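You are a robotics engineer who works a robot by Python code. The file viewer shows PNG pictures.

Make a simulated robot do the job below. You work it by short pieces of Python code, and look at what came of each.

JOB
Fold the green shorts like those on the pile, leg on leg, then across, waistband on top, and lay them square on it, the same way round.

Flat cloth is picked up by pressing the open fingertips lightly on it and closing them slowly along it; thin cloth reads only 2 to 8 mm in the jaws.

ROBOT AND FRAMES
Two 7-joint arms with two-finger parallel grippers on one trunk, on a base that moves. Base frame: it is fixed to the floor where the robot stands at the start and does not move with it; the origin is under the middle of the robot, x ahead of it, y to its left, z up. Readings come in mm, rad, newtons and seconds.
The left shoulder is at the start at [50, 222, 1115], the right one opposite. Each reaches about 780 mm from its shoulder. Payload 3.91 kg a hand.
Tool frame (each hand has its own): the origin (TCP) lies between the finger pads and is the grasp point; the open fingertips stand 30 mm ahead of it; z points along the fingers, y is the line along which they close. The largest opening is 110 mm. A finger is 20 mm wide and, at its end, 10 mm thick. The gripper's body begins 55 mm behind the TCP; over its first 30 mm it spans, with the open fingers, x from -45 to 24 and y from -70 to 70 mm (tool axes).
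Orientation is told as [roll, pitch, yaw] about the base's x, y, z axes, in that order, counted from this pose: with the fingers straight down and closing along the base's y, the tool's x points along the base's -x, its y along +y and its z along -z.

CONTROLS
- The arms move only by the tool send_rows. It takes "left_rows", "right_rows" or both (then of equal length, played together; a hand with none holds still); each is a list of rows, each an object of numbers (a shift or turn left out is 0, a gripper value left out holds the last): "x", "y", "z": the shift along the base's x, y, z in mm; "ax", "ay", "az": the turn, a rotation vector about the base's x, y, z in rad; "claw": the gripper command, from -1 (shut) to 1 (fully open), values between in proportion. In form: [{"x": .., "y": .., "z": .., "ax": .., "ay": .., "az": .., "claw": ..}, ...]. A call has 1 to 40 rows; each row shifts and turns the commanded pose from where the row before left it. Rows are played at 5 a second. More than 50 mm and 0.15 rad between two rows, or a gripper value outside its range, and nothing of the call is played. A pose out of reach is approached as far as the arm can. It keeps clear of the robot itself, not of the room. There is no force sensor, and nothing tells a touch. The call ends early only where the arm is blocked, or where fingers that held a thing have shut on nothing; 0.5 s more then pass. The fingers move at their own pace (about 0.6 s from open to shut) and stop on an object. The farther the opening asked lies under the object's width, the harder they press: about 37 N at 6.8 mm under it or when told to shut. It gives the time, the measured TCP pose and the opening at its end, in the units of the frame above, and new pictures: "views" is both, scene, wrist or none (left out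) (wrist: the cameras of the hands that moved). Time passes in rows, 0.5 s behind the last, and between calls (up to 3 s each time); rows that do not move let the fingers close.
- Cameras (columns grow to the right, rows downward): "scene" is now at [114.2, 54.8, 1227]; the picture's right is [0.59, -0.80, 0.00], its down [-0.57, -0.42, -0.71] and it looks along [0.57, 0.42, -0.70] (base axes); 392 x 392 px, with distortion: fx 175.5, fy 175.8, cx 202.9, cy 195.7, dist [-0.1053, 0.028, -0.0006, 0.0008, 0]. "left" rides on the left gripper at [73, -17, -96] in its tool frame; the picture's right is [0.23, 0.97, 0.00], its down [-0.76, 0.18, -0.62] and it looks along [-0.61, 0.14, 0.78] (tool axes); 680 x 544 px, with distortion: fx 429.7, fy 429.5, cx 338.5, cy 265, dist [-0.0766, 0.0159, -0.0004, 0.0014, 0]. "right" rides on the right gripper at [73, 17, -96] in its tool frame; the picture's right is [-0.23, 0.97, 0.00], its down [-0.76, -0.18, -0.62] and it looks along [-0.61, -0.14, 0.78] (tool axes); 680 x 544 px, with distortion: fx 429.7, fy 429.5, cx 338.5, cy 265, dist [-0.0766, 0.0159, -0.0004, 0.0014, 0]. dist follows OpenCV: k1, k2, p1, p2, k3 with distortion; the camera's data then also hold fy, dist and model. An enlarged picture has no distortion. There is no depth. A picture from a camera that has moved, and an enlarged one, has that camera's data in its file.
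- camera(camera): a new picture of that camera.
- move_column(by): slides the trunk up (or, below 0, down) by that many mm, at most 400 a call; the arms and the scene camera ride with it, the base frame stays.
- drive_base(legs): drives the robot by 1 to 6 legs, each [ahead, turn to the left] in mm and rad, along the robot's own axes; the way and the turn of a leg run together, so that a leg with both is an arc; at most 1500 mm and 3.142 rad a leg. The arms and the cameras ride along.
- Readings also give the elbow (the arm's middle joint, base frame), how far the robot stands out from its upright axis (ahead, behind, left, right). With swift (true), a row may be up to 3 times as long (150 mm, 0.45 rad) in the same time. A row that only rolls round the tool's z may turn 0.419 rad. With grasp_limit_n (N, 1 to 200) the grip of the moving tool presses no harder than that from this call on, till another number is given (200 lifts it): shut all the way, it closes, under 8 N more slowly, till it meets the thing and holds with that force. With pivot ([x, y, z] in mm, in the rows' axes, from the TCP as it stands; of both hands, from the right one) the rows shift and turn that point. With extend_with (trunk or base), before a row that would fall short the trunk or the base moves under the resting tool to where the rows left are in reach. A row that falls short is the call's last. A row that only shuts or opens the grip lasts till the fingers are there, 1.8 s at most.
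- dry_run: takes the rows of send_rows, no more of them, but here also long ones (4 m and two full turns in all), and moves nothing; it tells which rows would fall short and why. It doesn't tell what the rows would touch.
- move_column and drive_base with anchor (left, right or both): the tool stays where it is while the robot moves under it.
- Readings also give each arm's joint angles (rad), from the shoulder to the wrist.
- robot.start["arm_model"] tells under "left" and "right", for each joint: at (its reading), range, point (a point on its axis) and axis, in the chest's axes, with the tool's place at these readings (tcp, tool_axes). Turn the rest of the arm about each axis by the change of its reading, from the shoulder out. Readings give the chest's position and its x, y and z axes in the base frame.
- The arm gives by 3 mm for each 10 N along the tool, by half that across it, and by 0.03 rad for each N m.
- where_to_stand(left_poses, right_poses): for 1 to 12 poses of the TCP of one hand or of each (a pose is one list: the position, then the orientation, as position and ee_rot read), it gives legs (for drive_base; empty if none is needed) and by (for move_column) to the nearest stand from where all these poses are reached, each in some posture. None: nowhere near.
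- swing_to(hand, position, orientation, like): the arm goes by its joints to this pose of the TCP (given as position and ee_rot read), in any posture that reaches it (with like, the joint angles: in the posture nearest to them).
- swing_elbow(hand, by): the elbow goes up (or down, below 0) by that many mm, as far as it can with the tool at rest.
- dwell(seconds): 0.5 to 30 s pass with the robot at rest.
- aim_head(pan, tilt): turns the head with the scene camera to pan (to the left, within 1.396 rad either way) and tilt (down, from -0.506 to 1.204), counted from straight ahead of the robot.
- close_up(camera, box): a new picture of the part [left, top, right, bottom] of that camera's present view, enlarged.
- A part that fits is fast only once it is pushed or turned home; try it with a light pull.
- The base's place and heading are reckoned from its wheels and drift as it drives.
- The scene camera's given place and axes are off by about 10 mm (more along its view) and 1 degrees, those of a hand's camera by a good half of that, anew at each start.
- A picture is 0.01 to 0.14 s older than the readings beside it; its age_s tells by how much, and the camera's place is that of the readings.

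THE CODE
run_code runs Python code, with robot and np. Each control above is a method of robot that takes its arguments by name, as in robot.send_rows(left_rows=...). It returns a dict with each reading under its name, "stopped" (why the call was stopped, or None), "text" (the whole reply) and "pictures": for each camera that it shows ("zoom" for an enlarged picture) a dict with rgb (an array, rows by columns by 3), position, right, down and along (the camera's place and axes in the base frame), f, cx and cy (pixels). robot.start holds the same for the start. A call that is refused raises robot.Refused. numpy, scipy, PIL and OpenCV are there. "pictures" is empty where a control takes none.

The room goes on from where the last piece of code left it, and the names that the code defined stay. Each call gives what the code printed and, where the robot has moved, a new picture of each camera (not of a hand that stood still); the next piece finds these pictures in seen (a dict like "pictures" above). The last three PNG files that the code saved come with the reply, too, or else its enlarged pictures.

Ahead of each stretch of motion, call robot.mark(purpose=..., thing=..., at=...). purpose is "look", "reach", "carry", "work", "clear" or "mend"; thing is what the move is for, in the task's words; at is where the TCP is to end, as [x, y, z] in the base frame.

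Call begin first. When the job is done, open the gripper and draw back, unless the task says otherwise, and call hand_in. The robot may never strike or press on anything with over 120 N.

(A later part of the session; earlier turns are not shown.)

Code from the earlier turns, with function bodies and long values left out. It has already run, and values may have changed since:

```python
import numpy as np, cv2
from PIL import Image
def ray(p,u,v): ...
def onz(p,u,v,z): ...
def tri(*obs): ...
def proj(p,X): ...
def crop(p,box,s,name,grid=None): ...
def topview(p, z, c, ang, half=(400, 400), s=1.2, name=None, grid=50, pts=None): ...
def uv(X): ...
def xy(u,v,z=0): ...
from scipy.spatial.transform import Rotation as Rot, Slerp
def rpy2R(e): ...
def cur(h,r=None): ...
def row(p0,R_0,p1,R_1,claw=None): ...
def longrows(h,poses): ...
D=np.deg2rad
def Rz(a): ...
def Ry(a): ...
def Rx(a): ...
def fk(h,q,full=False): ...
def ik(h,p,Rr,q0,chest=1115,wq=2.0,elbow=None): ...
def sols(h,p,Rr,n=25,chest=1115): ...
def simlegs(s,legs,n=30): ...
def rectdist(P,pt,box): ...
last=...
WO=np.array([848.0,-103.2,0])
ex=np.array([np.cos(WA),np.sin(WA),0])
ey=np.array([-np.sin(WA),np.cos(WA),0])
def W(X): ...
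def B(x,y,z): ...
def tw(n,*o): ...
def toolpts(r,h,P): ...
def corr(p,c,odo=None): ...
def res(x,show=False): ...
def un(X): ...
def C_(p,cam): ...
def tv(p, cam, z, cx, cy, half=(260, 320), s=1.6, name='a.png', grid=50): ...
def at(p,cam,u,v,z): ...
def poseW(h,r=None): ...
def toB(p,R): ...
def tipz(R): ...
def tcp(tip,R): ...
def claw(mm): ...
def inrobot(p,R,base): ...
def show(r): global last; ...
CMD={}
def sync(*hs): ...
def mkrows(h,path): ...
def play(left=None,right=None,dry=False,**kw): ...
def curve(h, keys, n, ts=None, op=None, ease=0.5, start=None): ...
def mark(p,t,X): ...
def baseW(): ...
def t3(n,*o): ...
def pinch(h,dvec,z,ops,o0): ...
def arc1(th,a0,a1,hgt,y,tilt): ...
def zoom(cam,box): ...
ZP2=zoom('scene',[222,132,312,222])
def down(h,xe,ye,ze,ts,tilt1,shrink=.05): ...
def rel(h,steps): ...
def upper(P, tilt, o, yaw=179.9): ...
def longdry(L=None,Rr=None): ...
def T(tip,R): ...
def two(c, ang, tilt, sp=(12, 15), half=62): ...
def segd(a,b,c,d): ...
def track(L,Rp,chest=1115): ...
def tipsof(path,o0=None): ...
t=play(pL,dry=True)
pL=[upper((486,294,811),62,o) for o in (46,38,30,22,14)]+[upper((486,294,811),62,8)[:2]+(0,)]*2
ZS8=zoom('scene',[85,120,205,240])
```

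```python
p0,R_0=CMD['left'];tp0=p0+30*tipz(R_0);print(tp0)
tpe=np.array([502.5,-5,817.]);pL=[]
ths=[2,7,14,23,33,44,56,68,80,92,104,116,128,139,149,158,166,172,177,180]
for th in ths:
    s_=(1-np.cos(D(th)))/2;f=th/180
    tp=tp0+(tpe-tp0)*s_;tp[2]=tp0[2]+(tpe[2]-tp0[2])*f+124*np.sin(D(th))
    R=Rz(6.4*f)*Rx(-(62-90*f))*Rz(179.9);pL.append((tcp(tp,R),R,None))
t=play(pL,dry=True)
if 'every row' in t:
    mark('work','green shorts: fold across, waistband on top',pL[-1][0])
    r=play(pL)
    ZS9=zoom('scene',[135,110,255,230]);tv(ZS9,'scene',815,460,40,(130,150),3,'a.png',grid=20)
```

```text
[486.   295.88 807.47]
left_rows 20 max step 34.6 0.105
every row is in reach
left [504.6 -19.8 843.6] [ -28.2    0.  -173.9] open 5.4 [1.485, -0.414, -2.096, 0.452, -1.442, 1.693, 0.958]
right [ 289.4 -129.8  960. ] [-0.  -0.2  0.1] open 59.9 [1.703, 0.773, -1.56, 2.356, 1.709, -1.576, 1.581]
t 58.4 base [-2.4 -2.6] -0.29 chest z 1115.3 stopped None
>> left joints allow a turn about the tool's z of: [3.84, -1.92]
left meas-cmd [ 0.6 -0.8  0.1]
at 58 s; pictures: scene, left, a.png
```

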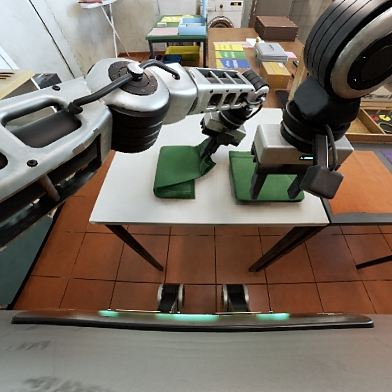

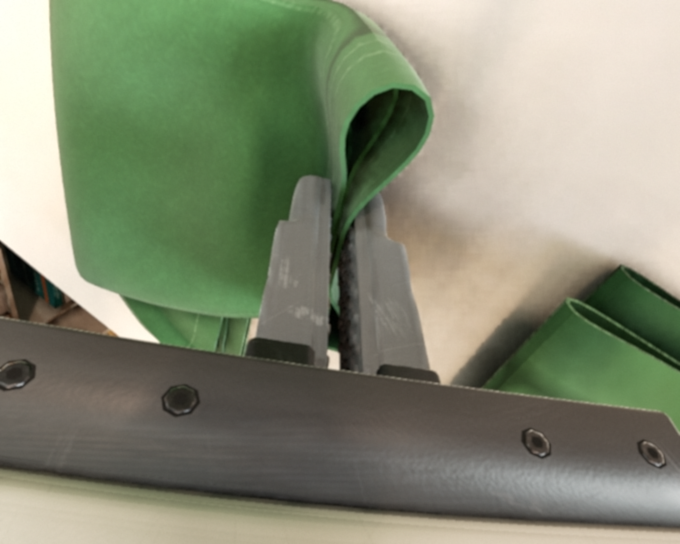

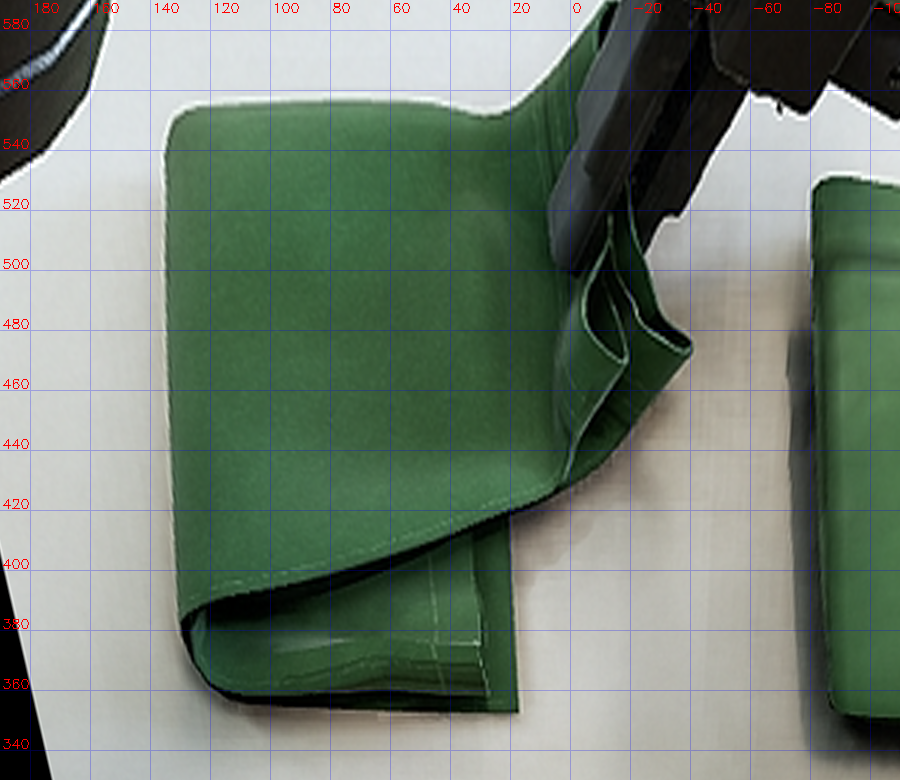

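```python
pL=[]
for y,z,tl,o in [(-5,818,28,16),(-6,820,27,24),(-9,821,26,26),(-16,822,24,26),(-26,823,21,26),(-37,825,18,26),(-47,831,15,26),(-52,848,12,26),(-46,875,8,30),(-30,900,3,34)]:
    R=Rz(6.4)*Rx(tl)*Rz(179.9);pL.append((tcp((502.5+0.05*(-5-y),y,z),R),R,o))
t=play(pL,dry=True)
if 'every row' in t:
    mark('clear','green shorts',pL[-1][0])
    r=play(pL,grasp_limit_n=200)
    ZS9=zoom('scene',[135,110,255,230]);tv(ZS9,'scene',815,460,40,(130,150),3,'a.png',grid=20);crop(ZS9,[0,0,392,392],2.4,'b.png',20)
```

```text
left_rows 10 max step 31.4 0.087
every row is in reach
left [504.1 -32.2 930.1] [  -3.1    0.1 -173.7] open 33.5 [1.731, -0.024, -1.84, 1.051, -1.316, 1.468, 1.148]
right [ 289.4 -129.9  960. ] [-0.  -0.2  0.1] open 59.9 [1.703, 0.773, -1.56, 2.356, 1.709, -1.576, 1.581]
t 61.0 base [-2.4 -2.6] -0.29 chest z 1115.3 stopped None
>> left joints allow a turn about the tool's z of: [4.014, -1.92]
left meas-cmd [ 0.2 -0.7  0.1]
at 61 s; pictures: scene, left, a.png, b.png
```

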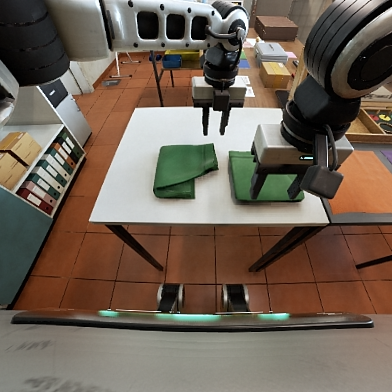

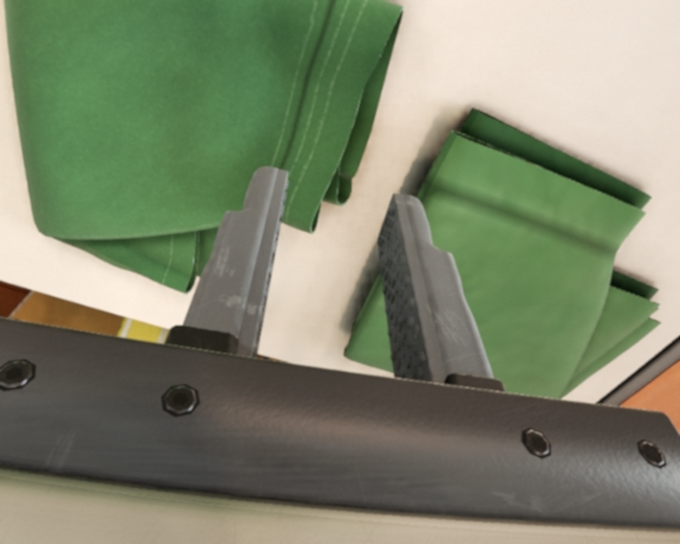

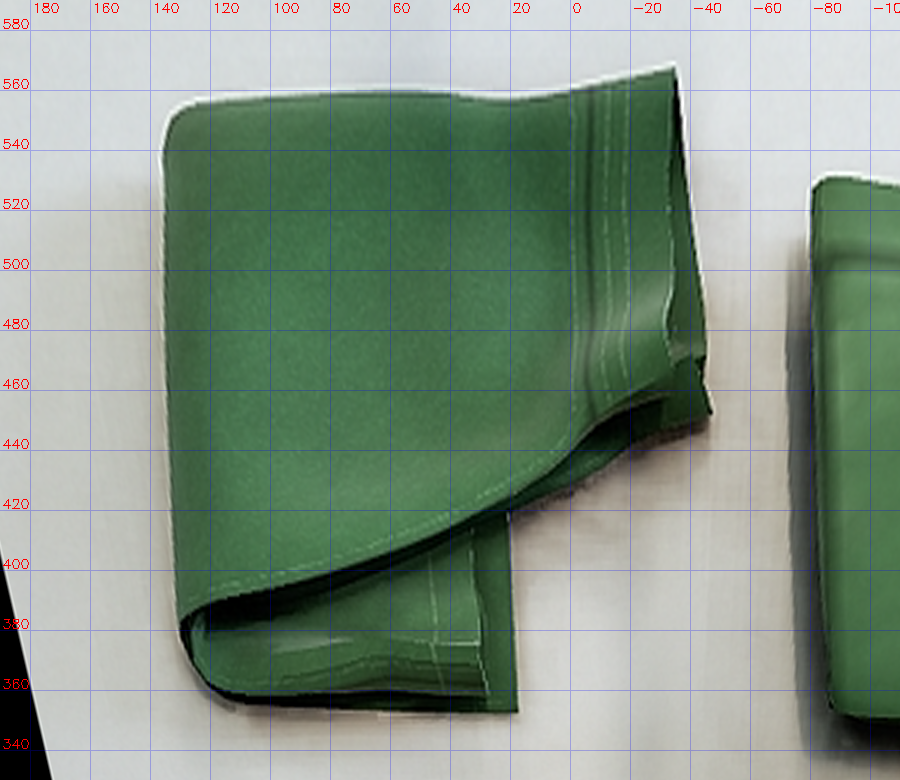

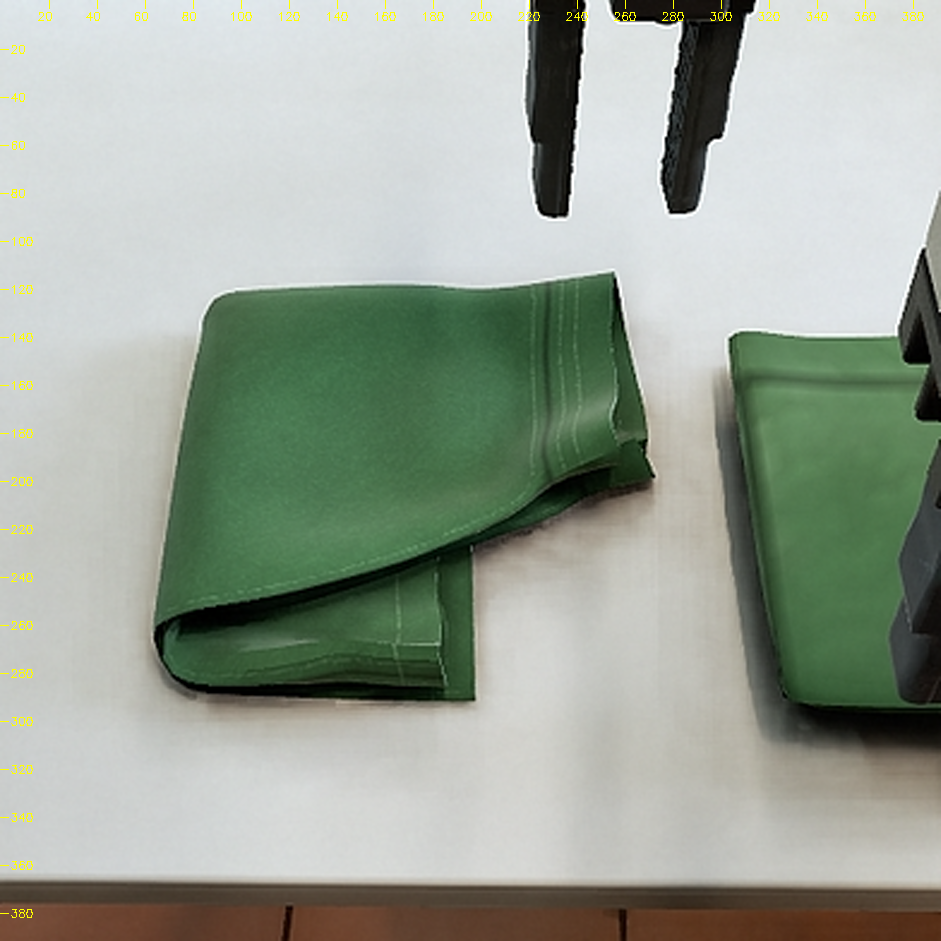

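```python
S9=dict(seen)
t3('hem corner',(S9['left'],'left',191,292),(ZS9,'scene',197,291))
t3('fold near end',(S9['left'],'left',36,228),(ZS9,'scene',64,263))
t3('waist far corner',(S9['left'],'left',402,7),(ZS9,'scene',255,113))
t3('waist low near corner',(S9['left'],'left',347,204),(ZS9,'scene',272,198))
t3('waist top near corner',(S9['left'],'left',312,232),(ZS9,'scene',257,193))
t3('pile waist L',(S9['left'],'left',455,130),(ZP2,'scene',27,91))
t3('pile waist R',(S9['left'],'left',644,211),(ZP2,'scene',187,90))
t3('pile fold L',(S9['left'],'left',345,356),(ZP2,'scene',56,288))
print([at(ZS9,'scene',u,v,z) for u,v,z in [(64,265,815),(83,140,815),(75,255,828),(80,286,801)]])
def pair(c,ang,tilt,sp=8,half=62.5):
    Q=Rz(ang);c=np.array(c,float)
    return T(c+Q.apply([half,0,0]),Q*Rx(-tilt)*Ry(sp)*Rz(179.95)),T(c-Q.apply([half,0,0]),Q*Rx(-tilt)*Ry(-sp))
def test(base,poses,chest=1115,q0=None,pr=True):
    qs=dict(q0 or {'left':np.array([1.55,.5,-1.7,1.1,-1.1,1.4,.4]),'right':np.array([1.4,-.1,-1.6,1.3,1.1,-1.7,1.4])});out=[]
    for l,r_ in poses:
        o={}
        for h,k in (('left',l),('right',r_)):
            for _ in range(2): qs[h],ep,er=ik(h,*inrobot(k[0],k[1],base),qs[h],chest)
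            tc,T_,pts=fk(h,qs[h],True);o[h]=(pts[3],pts[5],tc,ep+100*er,tc-55*T_[:,2])
        l_,r2=o['left'],o['right']
        if pr:print('  ',qs['left'],round(l_[3]),'|',qs['right'],round(r2[3]),'| LfRh',round(segd(l_[0],l_[1],r2[1],r2[4])),'ff',round(segd(l_[0],l_[1],r2[0],r2[1])),'RfLh',round(segd(r2[0],r2[1],l_[1],l_[4])))
for Lg,ang in [(60,20),(100,25),(100,32),(140,32),(140,40)]:
    b=simlegs(baseW(),[[Lg,D(ang)]])[-1];print(Lg,ang,b)
    for tl in (35,45): test(b,[pair((457,120,813),1.5,tl)])
```

```text
hem corner [354.7  23.3 813.4] [5.6, 5.6]
fold near end [376.6 128.  820.1] [0.1, 0.1]
waist far corner [557.9 -33.9 822.8] [0.1, 0.1]
waist low near corner [455.8 -47.2 811.2] [0.3, 0.3]
waist top near corner [443.7 -32.3 831.2] [0.3, 0.3]
pile waist L [519.5 -79.  824.3] [0.6, 0.6]
pile waist R [ 518.2 -194.6  825.3] [1.7, 1.7]
pile fold L [348.1 -85.  825.5] [0.7, 0.7]
[array([378.2, 129.6, 815. ]), array([527.8, 135.5, 815. ]), array([379.1, 117.5, 828. ]), array([366.4, 117.6, 801. ])]
60 20 [56.44  7.47  0.34]
   [ 1.36  0.18 -1.64  1.   -1.05  1.24  0.3 ] 0 | [ 1.37 -0.14 -1.77  1.36  1.44 -1.99  1.81] 0 | LfRh 88 ff 88 RfLh 178
   [ 1.28  0.21 -1.56  0.94 -0.96  1.26  0.15] 0 | [ 1.45 -0.3  -1.97  1.15  1.62 -1.99  1.72] 0 | LfRh 76 ff 76 RfLh 181
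100 25 [94.56 18.39  0.43]
   [ 1.36  0.15 -1.66  1.14 -1.08  1.2   0.38] 0 | [ 1.36 -0.04 -1.77  1.57  1.52 -1.99  2.03] 0 | LfRh 101 ff 101 RfLh 164
   [ 1.27  0.19 -1.59  1.09 -0.99  1.2   0.22] 0 | [ 1.44 -0.18 -1.94  1.39  1.69 -1.99  1.96] 0 | LfRh 89 ff 89 RfLh 169
100 32 [92.62 24.13  0.55]
   [ 1.35 -0.07 -1.66  0.92 -1.07  1.27  0.28] 0 | [ 1.35  0.12 -1.75  1.71  1.54 -1.99  2.14] 0 | LfRh 83 ff 83 RfLh 155
   [ 1.27 -0.04 -1.58  0.86 -0.98  1.29  0.14] 0 | [ 1.42 -0.01 -1.9   1.54  1.7  -1.99  2.07] 0 | LfRh 71 ff 71 RfLh 160
140 32 [130.63  34.83   0.55]
   [ 1.35  0.05 -1.68  1.2  -1.11  1.18  0.43] 0 | [ 1.32  0.08 -1.76  1.79  1.57 -1.99  2.28] 0 | LfRh 108 ff 108 RfLh 140
   [ 1.27  0.09 -1.61  1.16 -1.02  1.18  0.27] 0 | [ 1.39 -0.03 -1.89  1.63  1.73 -1.99  2.21] 0 | LfRh 95 ff 95 RfLh 147
140 40 [126.74  43.67   0.69]
   [ 1.34 -0.2  -1.68  0.96 -1.1   1.26  0.32] 0 | [ 1.3   0.27 -1.74  1.94  1.59 -1.97  2.39] 0 | LfRh 87 ff 87 RfLh 127
   [ 1.26 -0.16 -1.61  0.9  -1.01  1.28  0.17] 0 | [ 1.35  0.16 -1.84  1.78  1.73 -1.99  2.34] 0 | LfRh 75 ff 75 RfLh 133
at 61 s; pictures: none, as the robot has not moved
```

```python
PC=np.array([468,72.]);Rt=Rz(181.5)
pL=curve('left',[T((472,62,862),Rt),T((*PC,835),Rt),T((*PC,811.5),Rt)],11,ts=[0,.5,.72,1],op=(34,58),ease=.7)
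pL=[(p,R,o) for (p,R,_),o in zip(pL,[42,50]+[58]*9)]
print([(p+30*tipz(R)).round().tolist() for p,R,_ in pL])
chk=pL+[(tcp((*PC,811.5),Rt),Rz(181.5+a_),None) for a_ in np.arange(8,89,8)]
t=play(chk,dry=True)
if 'every row' in t:
    mark('reach','folded green shorts',pL[-1][0])
    r=play(pL)
```

```text
[[500.0, -18.0, 898.0], [493.0, 0.0, 894.0], [486.0, 22.0, 887.0], [479.0, 42.0, 879.0], [474.0, 57.0, 868.0], [470.0, 66.0, 855.0], [468.0, 72.0, 839.0], [468.0, 72.0, 828.0], [468.0, 72.0, 820.0], [468.0, 72.0, 814.0], [468.0, 72.0, 812.0]]
left_rows 22 max step 23.6 0.14
every row is in reach
left [468.2  71.5 841.7] [   0.    -0.1 -178.3] open 57.5 [1.632, 0.367, -1.936, 1.513, -1.489, 1.234, 1.154]
right [ 289.4 -129.9  960. ] [-0.  -0.2  0.1] open 59.9 [1.703, 0.773, -1.56, 2.356, 1.709, -1.576, 1.581]
t 63.4 base [-2.4 -2.6] -0.29 chest z 1115.3 stopped None
>> left joints allow a turn about the tool's z of: [4.014, -2.094]
left meas-cmd [ 0.2 -0.5  0.2]
at 64 s; pictures: scene, left
```

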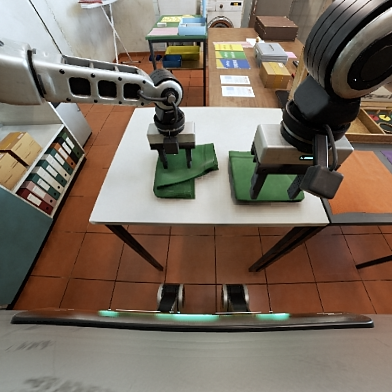

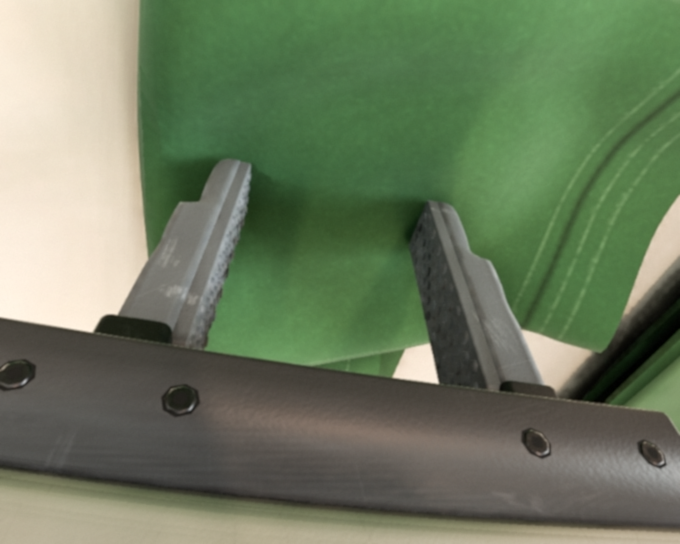

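```python
ZP_=809.0
pL=[(tcp((*PC,z),Rt),Rz(181.5+a_),None) for z,a_ in [(810,0),(ZP_,0),(ZP_,2),(ZP_,6),(ZP_,12),(ZP_,18),(ZP_,24)]]
mark('work','folded green shorts: turn the same way round as the pile',pL[-1][0])
r=play(pL)
ZS10=zoom('scene',[135,110,255,230]);tv(ZS10,'scene',815,460,60,(150,150),3,'a.png',grid=20)
```

```text
left [468.7  71.  840.1] [  -0.1    0.  -154.7] open 57.5 [1.646, 0.354, -1.962, 1.508, -1.471, 1.215, 1.564]
right [ 289.2 -130.   960. ] [-0.  -0.2  0.1] open 59.9 [1.703, 0.773, -1.56, 2.356, 1.707, -1.576, 1.581]
t 65.3 base [-2.4 -2.6] -0.29 chest z 1115.4 stopped None
>> left joints allow a turn about the tool's z of: [4.538, -1.396]
left meas-cmd [ 0.7 -1.   1.1]
at 66 s; pictures: scene, left, a.png
```

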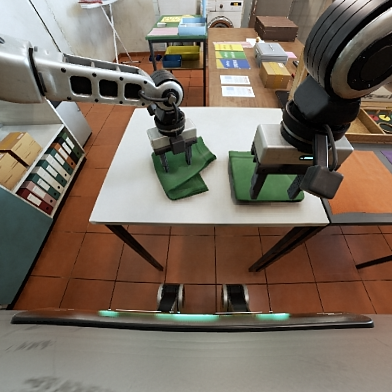

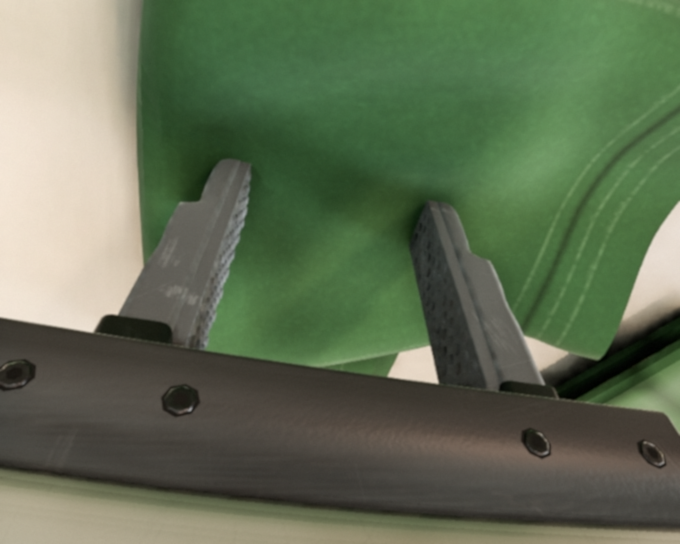

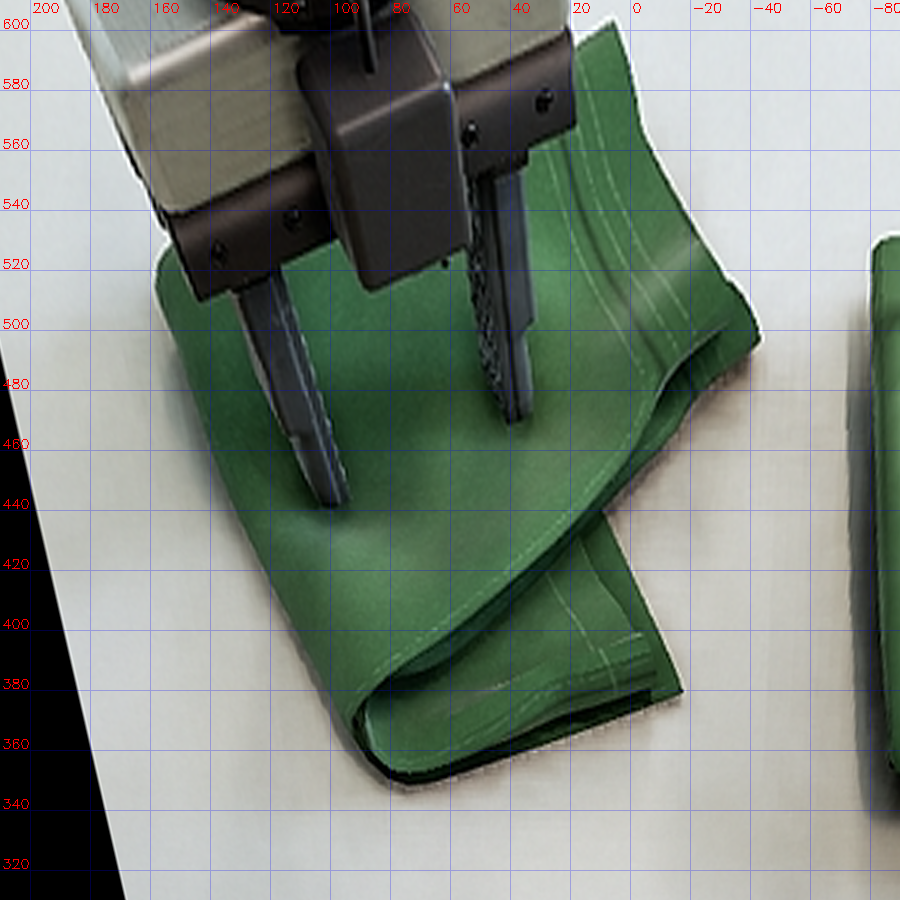

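```python
pL=[(tcp((*PC,ZP_),Rt),Rz(181.5+a_),None) for a_ in (27,32,38,44,50,56,62,68,74,80,85,88,89.5)]
t=play(pL,dry=True)
if 'every row' in t:
    r=play(pL)
    ZS10=zoom('scene',[125,100,245,220]);tv(ZS10,'scene',815,480,60,(150,150),3,'a.png',grid=20)
```

```text
left_rows 13 max step 0.0 0.105
every row is in reach
left [468.9  71.5 840.1] [  0.2  -0.2 -89.4] open 57.2 [1.674, 0.349, -2.002, 1.513, -1.443, 1.178, 2.702]
right [ 289.2 -130.1  960.1] [-0.  -0.2  0.1] open 59.9 [1.703, 0.773, -1.56, 2.356, 1.707, -1.576, 1.581]
t 71.1 base [-2.4 -2.6] -0.29 chest z 1115.6 stopped None
>> left joints allow a turn about the tool's z of: [5.585, -0.524]
left meas-cmd [ 0.9 -0.5  1.1]
at 71 s; pictures: scene, left, a.png
```

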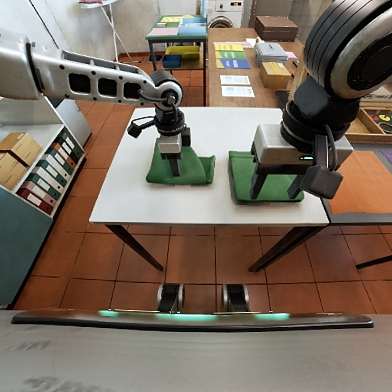

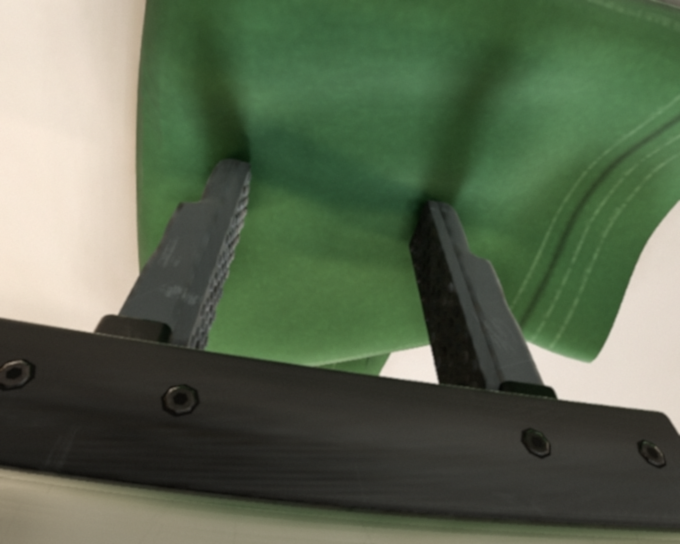

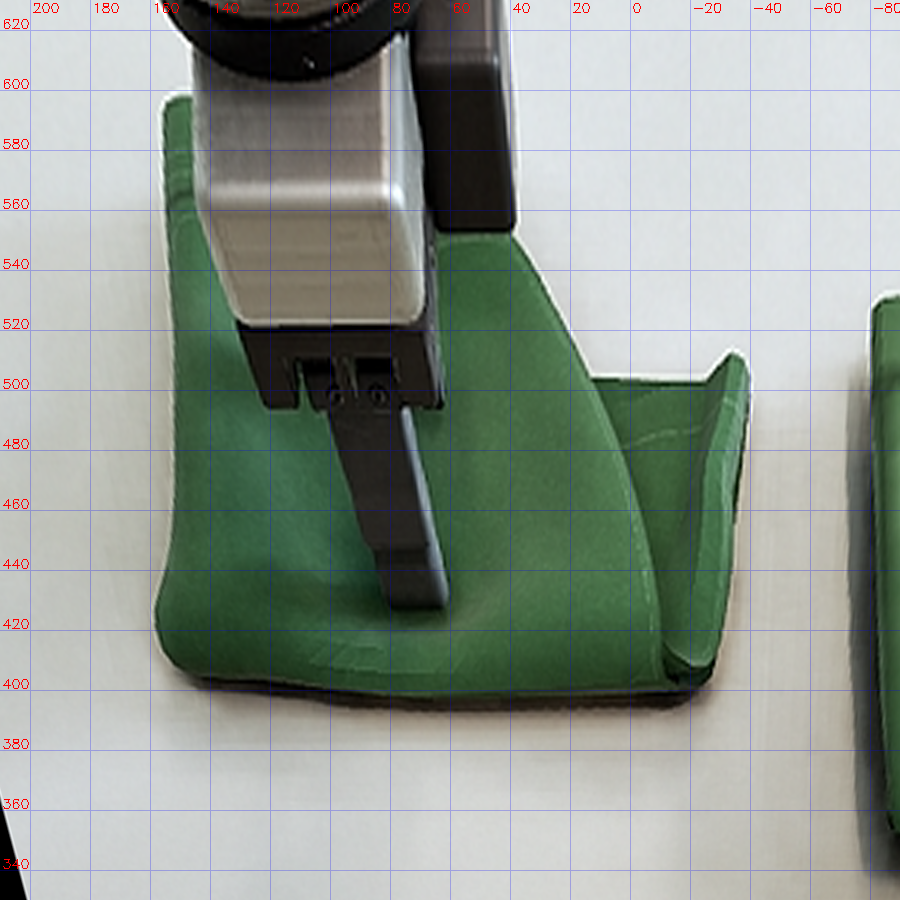

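```python
def seqT(tp,tpl,dz=0,sp=8):
    S=[((395,65,875),tp),((415,65,812),tp),((480,60,900-dz*.3),tp),((560,40,1000-dz),tp-10),((565,-170,1000-dz),tp-10),((500,-170,944-dz),tpl),((430,-170,890-dz),tpl),((362,-170,838-dz),tpl),((330,-170,865-dz),tpl-5)]
    P_=[pair(c,90,t_,sp) for c,t_ in S]
    up=(CMD['left'][0]+[0,0,50],CMD['left'][1])
    return [up]+[p[0] for p in P_],[(np.array([330,-100,930.]),Rz(45))]+[p[1] for p in P_]
for tp,tpl,dz in [(45,45,0),(45,45,100),(45,35,100),(40,30,0)]:
    print(tp,tpl,dz);L,Rp=seqT(tp,tpl,dz);longdry(L,Rp)
L,Rp=seqT(45,40,100);track(L,Rp)
```

```text
45 45 0
left hand would fall short: row 3, 8, 9, 10 (row 3: joint 5, 7 at its end (1 is at the shoulder); short by 41.0 mm and 0.0 rad; another posture of the arm reaches the last pose; with extend_with the robot looks for a place from which the rows are in reach)
right hand would fall short: row 9, 10 (row 9: joint 4 at its end (1 is at the shoulder); short by 39.0 mm and 0.0 rad; the last pose is in reach with the trunk moved by 100.0 mm; with extend_with the robot looks for a place from which the rows are in reach)
45 45 100
left hand would fall short: row 3, 8, 9, 10 (row 3: joint 5, 7 at its end (1 is at the shoulder); short by 41.0 mm and 0.0 rad; another posture of the arm reaches the last pose; with extend_with the robot looks for a place from which the rows are in reach)
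45 35 100
left hand would fall short: row 3, 9, 10 (row 3: joint 5, 7 at its end (1 is at the shoulder); short by 41.0 mm and 0.0 rad; another posture of the arm reaches the last pose; with extend_with the robot looks for a place from which the rows are in reach)
40 30 0
right hand would fall short: row 10 (row 10: joint 4 at its end (1 is at the shoulder); short by 30.0 mm and 0.07 rad; the last pose is in reach with the trunk moved by 50.0 mm; with extend_with the robot looks for a place from which the rows are in reach)
[468.  72. 889.] [ 1.76  0.38 -1.96  1.55 -1.38  1.26  2.7 ] 0 | [ 1.62  0.63 -1.61  2.17  1.6  -1.54  0.74] 0 | Lfore-Rhand 221 fore-fore 224 hand-hand 221
[374. 132. 896.] [ 0.89  0.9  -1.29  2.49 -2.8   1.49  2.98] 5 | [ 1.66  0.24 -1.98  2.25  0.62 -1.49  0.57] 0 | Lfore-Rhand 182 fore-fore 184 hand-hand 147
[394. 132. 833.] [ 0.87  0.91 -1.4   2.33 -2.84  1.3   2.98] 10 | [ 1.54  0.21 -2.11  2.1   0.46 -1.39  0.59] 0 | Lfore-Rhand 189 fore-fore 191 hand-hand 152
[459. 127. 891.] [ 1.02  0.84 -1.32  2.21 -2.68  1.31  2.89] 0 | [ 1.69  0.3  -2.01  2.    0.65 -1.22  0.39] 0 | Lfore-Rhand 184 fore-fore 186 hand-hand 149
[543. 107. 924.] [ 1.21  0.63 -1.23  1.79 -2.3   1.33  2.64] 0 | [ 1.76  0.34 -1.93  1.65  1.1  -1.   -0.09] 0 | Lfore-Rhand 184 fore-fore 186 hand-hand 149
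[ 548. -103.  924.] [ 1.3  -0.03 -1.33  1.29 -2.43  1.39  2.8 ] 0 | [ 1.83  0.92 -2.03  1.79  1.21 -0.8  -0.56] 0 | Lfore-Rhand 184 fore-fore 186 hand-hand 149
[ 481. -103.  867.] [ 1.1   0.03 -1.41  1.57 -2.72  1.47  2.98] 0 | [ 1.66  1.08 -2.05  2.07  0.69 -0.79 -0.2 ] 0 | Lfore-Rhand 184 fore-fore 186 hand-hand 149
[ 411. -103.  813.] [ 0.91  0.05 -1.42  1.7  -2.84  1.54  2.98] 11 | [ 1.45  1.17 -2.09  2.23  0.32 -0.85  0.02] 0 | Lfore-Rhand 189 fore-fore 191 hand-hand 151
[ 343. -103.  761.] [ 0.81  0.06 -1.48  1.74 -2.84  1.55  2.98] 30 | [ 1.21  1.2  -2.15  2.3  -0.07 -0.91  0.23] 0 | Lfore-Rhand 199 fore-fore 202 hand-hand 157
[ 313. -103.  789.] [ 0.76  0.04 -1.42  1.87 -2.84  1.7   2.98] 25 | [ 1.3   1.3  -2.17  2.45  0.11 -0.95  0.1 ] 0 | Lfore-Rhand 197 fore-fore 199 hand-hand 156
at 71 s; pictures: scene
```

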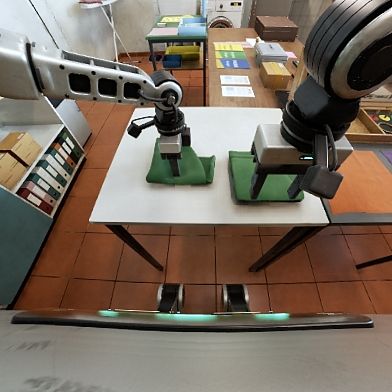

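```python
bw=baseW()
qa,_,_=ik('left',*inrobot(CMD['left'][0]+[0,0,70],CMD['left'][1],bw),np.array(last['left_joint angles']))
hl,hr=pair((385,65,880),90,45)
qb,ep,er=ik('left',*inrobot(*hl,bw),np.array([1.45,.75,-1.85,2.4,.5,-1.2,.1]));print(qa,qb,ep)
for t in np.linspace(0,1,11):
    tc,T_,pts=fk('left',qa+(qb-qa)*t,True);f=lambda v:(Rot.from_euler('z',bw[2]).apply(v)+[bw[0],bw[1],1115]).round()
    print(f(tc),T_[:,2].round(2),'cam',f(tc+T_@[95,-17,-96]),'wrist',f(pts[5]))
for ch,tpl in ((1115,35),(1200,45)):
    print(ch)
    test(bw,[pair((385,65,880),90,45),pair((415,65,812),90,45),pair((560,40,1000),90,35)],1115,{'left':qb,'right':np.array([1.6,.24,-1.98,2.25,.62,-1.49,.57])})
    test(bw,[pair(c,90,t_) for c,t_ in [((565,-170,1000),35),((500,-170,944),tpl),((430,-170,890),tpl),((362,-170,838),tpl),((330,-170,865),tpl-5)]],ch,{'left':np.array([1.8,.1,-1.9,1.3,1.2,-1.2,-.4]),'right':np.array([1.8,.9,-2,1.8,1.2,-.8,-.5])})
```

```text
[ 1.8   0.39 -1.94  1.56 -1.35  1.3   2.7 ] [ 1.49  0.88 -1.91  2.49  0.42 -1.37  0.2 ] 15.233913854384346
[468.  72. 909.] [ 0. -0. -1.] cam [ 449.  167. 1005.] wrist [ 468.   72. 1099.]
[434.  20. 903.] [-0.08 -0.31 -0.95] cam [442. 142. 964.] wrist [ 450.   80. 1083.]
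[407. -23. 917.] [-0.12 -0.58 -0.8 ] cam [430. 109. 936.] wrist [ 431.   87. 1069.]
[392. -54. 941.] [-0.09 -0.79 -0.61] cam [419.  78. 924.] wrist [ 411.   95. 1057.]
[392. -69. 967.] [ 0.02 -0.91 -0.42] cam [412.  58. 923.] wrist [ 389.  103. 1047.]
[403. -67. 985.] [ 0.2  -0.94 -0.29] cam [410.  55. 925.] wrist [ 366.  111. 1039.]
[418. -50. 989.] [ 0.4  -0.89 -0.23] cam [408.  70. 926.] wrist [ 343.  119. 1034.]
[429. -19. 978.] [ 0.58 -0.77 -0.27] cam [398. 102. 923.] wrist [ 319.  127. 1030.]
[429.  23. 953.] [ 0.71 -0.59 -0.39] cam [377. 145. 921.] wrist [ 295.  136. 1028.]
[412.  73. 923.] [ 0.75 -0.37 -0.55] cam [345. 191. 926.] wrist [ 270.  144. 1028.]
[377. 127. 895.] [ 0.69 -0.13 -0.71] cam [308. 234. 943.] wrist [ 246.  153. 1030.]
1115
   [ 1.57  0.86 -1.99  2.49  0.43 -1.34  0.26] 17 | [ 1.65  0.23 -1.96  2.28  0.63 -1.54  0.57] 0 | LfRh 177 ff 181 RfLh 181
   [ 1.42  0.83 -2.07  2.34  0.2  -1.23  0.3 ] 0 | [ 1.52  0.22 -2.09  2.1   0.45 -1.4   0.57] 0 | LfRh 185 ff 186 RfLh 185
   [ 1.73  0.66 -1.57  1.78  1.22 -1.25 -0.42] 0 | [ 1.76  0.38 -1.61  1.64  1.21 -1.27 -0.29] 0 | LfRh 185 ff 186 RfLh 185
   [ 1.84 -0.02 -1.72  1.27  1.31 -1.21 -0.22] 0 | [ 1.98  0.93 -1.9   1.78  1.44 -1.01 -0.71] 0 | LfRh 185 ff 186 RfLh 185
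   [ 1.8   0.02 -1.79  1.58  1.16 -1.23  0.08] 0 | [ 1.92  1.1  -1.96  2.08  1.2  -0.98 -0.5 ] 0 | LfRh 185 ff 186 RfLh 185
   [ 1.73 -0.01 -1.86  1.81  1.01 -1.3   0.36] 0 | [ 1.81  1.24 -2.03  2.34  0.91 -0.98 -0.3 ] 0 | LfRh 185 ff 186 RfLh 185
   [ 1.63 -0.1  -1.95  1.94  0.87 -1.4   0.61] 0 | [ 1.63  1.35 -2.14  2.49  0.55 -0.97 -0.13] 7 | LfRh 187 ff 188 RfLh 186
   [ 1.66 -0.09 -1.84  2.01  1.01 -1.45  0.6 ] 0 | [ 1.74  1.4  -2.07  2.49  0.91 -1.01 -0.34] 34 | LfRh 199 ff 199 RfLh 193
1200
   [ 1.57  0.86 -1.99  2.49  0.43 -1.34  0.26] 17 | [ 1.65  0.23 -1.96  2.28  0.63 -1.54  0.57] 0 | LfRh 177 ff 181 RfLh 181
   [ 1.42  0.83 -2.07  2.34  0.2  -1.23  0.3 ] 0 | [ 1.52  0.22 -2.09  2.1   0.45 -1.4   0.57] 0 | LfRh 185 ff 186 RfLh 185
   [ 1.73  0.66 -1.57  1.78  1.22 -1.25 -0.42] 0 | [ 1.76  0.38 -1.61  1.64  1.21 -1.27 -0.29] 0 | LfRh 185 ff 186 RfLh 185
   [ 1.7  -0.03 -1.82  1.3   1.16 -1.11 -0.12] 0 | [ 1.84  0.93 -2.    1.8   1.24 -0.84 -0.59] 0 | LfRh 185 ff 186 RfLh 185
   [ 1.6  -0.02 -1.94  1.63  0.73 -1.23  0.33] 0 | [ 1.59  1.12 -1.97  2.13  0.56 -0.83 -0.16] 0 | LfRh 185 ff 186 RfLh 185
   [ 1.48 -0.08 -2.03  1.76  0.58 -1.37  0.53] 0 | [ 1.38  1.21 -2.02  2.28  0.19 -0.88  0.06] 0 | LfRh 185 ff 186 RfLh 185
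   [ 1.33 -0.17 -2.14  1.8   0.46 -1.5   0.69] 0 | [ 1.14  1.23 -2.1   2.34 -0.21 -0.95  0.26] 0 | LfRh 185 ff 186 RfLh 185
   [ 1.37 -0.16 -2.05  1.92  0.57 -1.57  0.68] 0 | [ 1.21  1.34 -2.11  2.49 -0.03 -0.98  0.13] 0 | LfRh 185 ff 186 RfLh 185
at 71 s; pictures: none, as the robot has not moved
```

```python
mark('clear','folded green shorts',CMD['left'][0]+[0,0,95])
r=robot.move_column(by=95);show(r);sync()
ZS11=zoom('scene',[135,120,245,230]);tv(ZS11,'scene',815,480,60,(150,150),3,'a.png',grid=20)
CH=r['chest position'][2];bw=baseW()
qa=np.array(last['left_joint angles'])
hl,hr=pair((400,64,870),90,45)
qb,ep,er=ik('left',*inrobot(*hl,bw),np.array([1.25,.75,-1.95,2.3,.1,-1.2,.3]),CH);print(qa,qb,ep)
for t in np.linspace(0,1,11):
    tc,T_,pts=fk('left',qa+(qb-qa)*t,True);f=lambda v:(Rot.from_euler('z',bw[2]).apply(v)+[bw[0],bw[1],CH]).round()
    print(f(tc),T_[:,2].round(2),'tips',f(tc+T_@[0,35,30]),f(tc+T_@[0,-35,30]),'cam',f(tc+T_@[95,-17,-96]),'wrist',f(pts[5]))
```

```text
left [468.6  71.7 933.1] [ -0.   -0.2 -88.8] open 57.5 [1.669, 0.349, -2.0, 1.511, -1.447, 1.182, 2.712]
right [ 290.1 -129.8 1054.3] [ 0.  -0.1  0.1] open 59.9 [1.71, 0.773, -1.569, 2.354, 1.709, -1.571, 1.578]
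t 72.9 base [-2.3 -2.7] -0.29 chest z 1210.3 stopped None
[ 1.67  0.35 -2.    1.51 -1.45  1.18  2.71] [ 1.22  0.83 -2.01  2.29  0.06 -1.25  0.29] 0.001828368801052835
[469.  69. 934.] [ 0. -0. -1.] tips [504.  70. 904.] [434.  69. 904.] cam [ 450.  164. 1030.] wrist [ 468.   70. 1124.]
[436.  26. 921.] [-0.08 -0.28 -0.96] tips [468.  12. 891.] [399.  24. 894.] cam [441. 146. 986.] wrist [ 451.   80. 1103.]
[410. -11. 925.] [-0.11 -0.53 -0.84] tips [440. -37. 901.] [373. -18. 898.] cam [428. 121. 953.] wrist [ 432.   89. 1084.]
[395. -39. 938.] [-0.08 -0.72 -0.69] tips [426. -70. 923.] [360. -51. 911.] cam [416.  96. 933.] wrist [ 411.   99. 1068.]
[393. -53. 954.] [ 0.03 -0.85 -0.53] tips [427. -85. 949.] [361. -73. 927.] cam [409.  79. 924.] wrist [ 389.  108. 1054.]
[401. -53. 965.] [ 0.19 -0.89 -0.41] tips [438. -80. 968.] [375. -79. 937.] cam [405.  76. 921.] wrist [ 366.  117. 1043.]
[413. -38. 967.] [ 0.37 -0.86 -0.35] tips [453. -59. 975.] [394. -68. 937.] cam [401.  89. 918.] wrist [ 342.  126. 1034.]
[422.  -9. 957.] [ 0.55 -0.75 -0.37] tips [465. -23. 968.] [412. -40. 925.] cam [392. 117. 916.] wrist [ 318.  134. 1028.]
[422.  31. 938.] [ 0.68 -0.58 -0.45] tips [466.  22. 949.] [419.   4. 900.] cam [373. 156. 916.] wrist [ 294.  142. 1024.]
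[408.  79. 914.] [ 0.73 -0.37 -0.57] tips [453.  73. 922.] [407.  62. 871.] cam [344. 198. 922.] wrist [ 270.  150. 1023.]
[379. 131. 891.] [ 0.7  -0.14 -0.7 ] tips [425. 126. 895.] [375. 127. 845.] cam [309. 238. 937.] wrist [ 246.  157. 1024.]
at 73 s; pictures: scene, right, left, a.png
```

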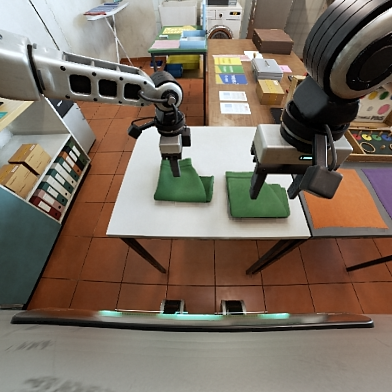

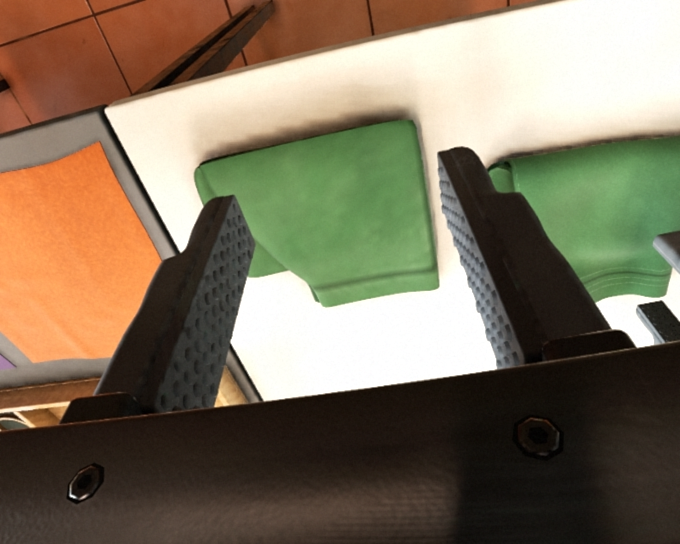

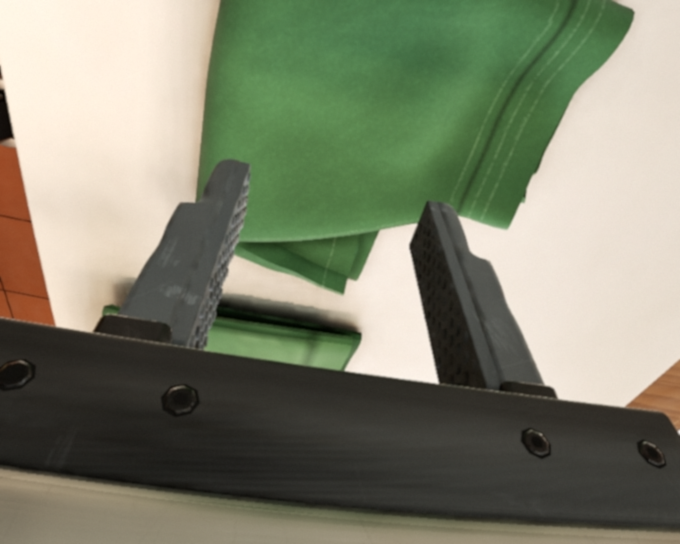

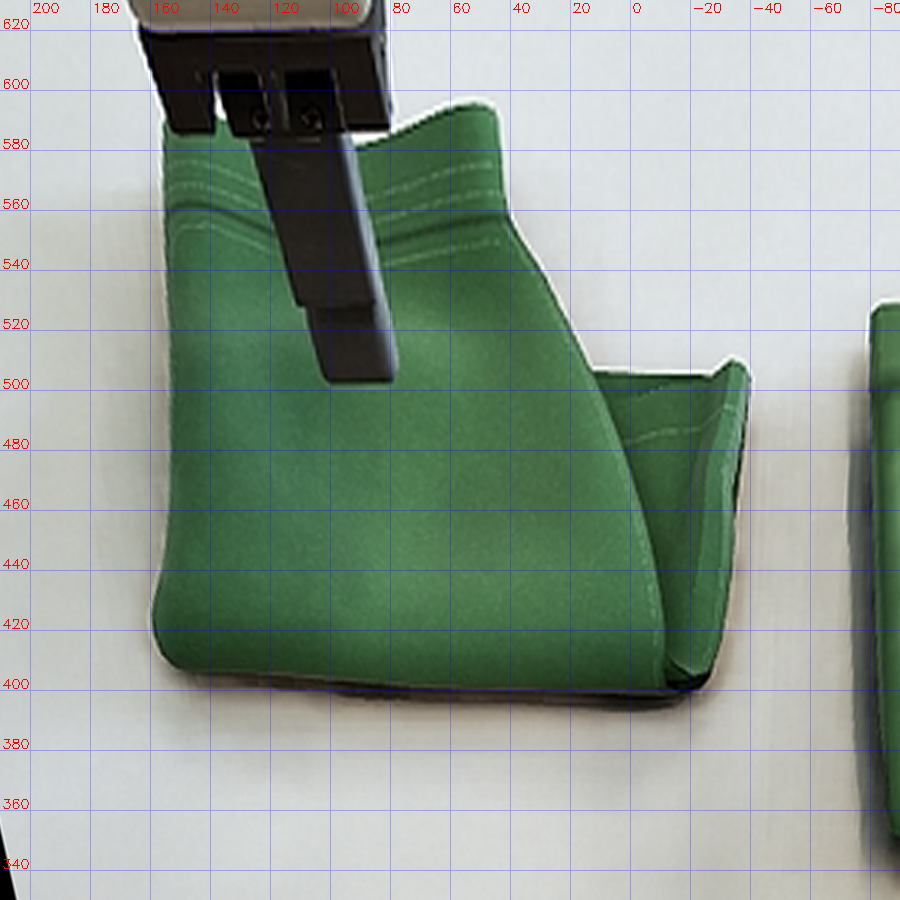

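```python
S11=dict(seen)
hl,hr=pair((400,69,870),90,45,8,61)
qb,ep,er=ik('left',*inrobot(*hl,bw),qb,CH)
mark('reach','folded green shorts: the cross fold',hl[0])
pB,RB=toB(*hl)
r=robot.swing_to(hand='left',position=pB.tolist(),orientation=RB.as_euler('xyz').tolist(),like=qb.tolist());show(r);sync('left')
pR=curve('right',[hr],15,op=(60,44),ease=.35)
t=play(right=pR,dry=True)
if 'every row' in t and not r['stopped']:
    mark('reach','folded green shorts: the cross fold',hr[0])
    r=play(right=pR)
```

```text
left [378.8 134.2 890.5] [ 45.3  -5.6 -95.9] open 57.5 [1.162, 0.857, -1.955, 2.292, 0.045, -1.241, 0.239]
right [ 290.2 -129.8 1054.9] [-0.  -0.2  0.1] open 59.9 [1.71, 0.773, -1.569, 2.354, 1.709, -1.571, 1.578]
t 76.6 base [-2.4 -2.6] -0.29 chest z 1210.3 stopped None
right_rows 15 max step 17.9 0.138
every row is in reach
left [379.  134.  891.1] [ 45.4  -5.6 -95.9] open 57.5 [1.166, 0.859, -1.953, 2.295, 0.049, -1.243, 0.239]
right [379.    3.9 891.7] [-45.5  -5.4  95.7] open 42.9 [1.583, 0.063, -2.29, 2.053, 0.435, -1.353, 0.81]
t 80.1 base [-2.4 -2.6] -0.29 chest z 1209.4 stopped None
>> right joints allow a turn about the tool's z of: [3.665, -4.189]
right meas-cmd [-0.   0.   0.7]
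at 80 s; pictures: scene, right, left
```

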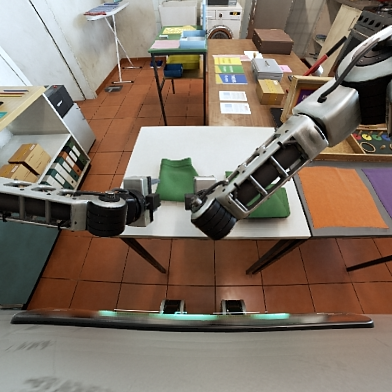

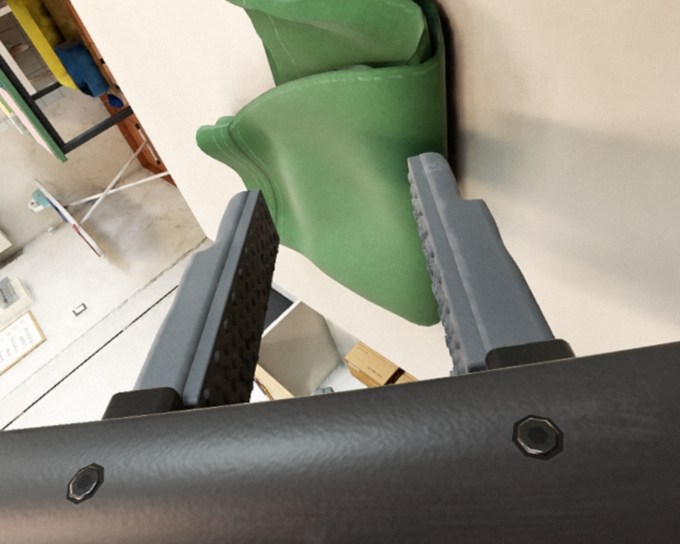

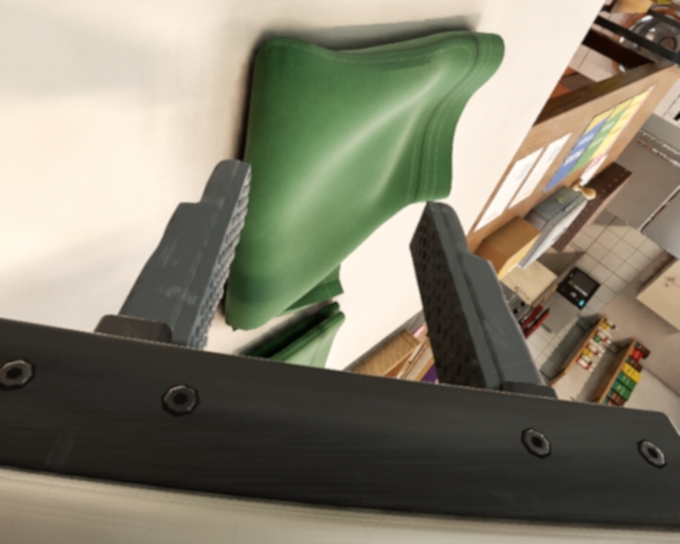

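```python
S12=dict(seen)
def sv(p,cam,y,x0,x1,z0,z1,s=5,name='a.png',grid=10,marks=()):
    q=C_(p,cam);xs=x0+(np.arange(int((x1-x0)*s))+.5)/s;zs=z1-(np.arange(int((z1-z0)*s))+.5)/s
    Xg,Zg=np.meshgrid(xs,zs);P_=WO+Xg[...,None]*ex+y*ey+Zg[...,None]*np.array([0,0,1.])
    u_=proj(q,P_.reshape(-1,3)).reshape(*Xg.shape,2).astype(np.float32);im=cv2.remap(q['rgb'],u_[...,0],u_[...,1],cv2.INTER_CUBIC);ov=im.copy()
    for g in range(int(x0),int(x1),grid):
        a_=int((g-x0)*s);cv2.line(ov,(a_,0),(a_,im.shape[0]),(0,0,255),1)
        for I in (im,ov):cv2.putText(I,str(g),(a_+2,12),0,.4,(255,0,0),1)
    for g in range(int(z0),int(z1),grid):
        a_=int((z1-g)*s);cv2.line(ov,(0,a_),(im.shape[1],a_),(0,0,255),1)
        for I in (im,ov):cv2.putText(I,str(g),(2,a_-2),0,.4,(255,0,0),1)
    im=cv2.addWeighted(im,.75,ov,.25,0)
    if name:Image.fromarray(im).save(name)
    return im
Image.fromarray(np.vstack([sv(S12['right'],'right',-8,370,530,780,860,name=None),sv(S12['left'],'left',154,370,530,780,860,name=None)])).save('a.png')
crop(S12['right'],[220,0,480,160],4,'b.png',20)
```

```text
at 80 s; pictures: a.png, b.png
```

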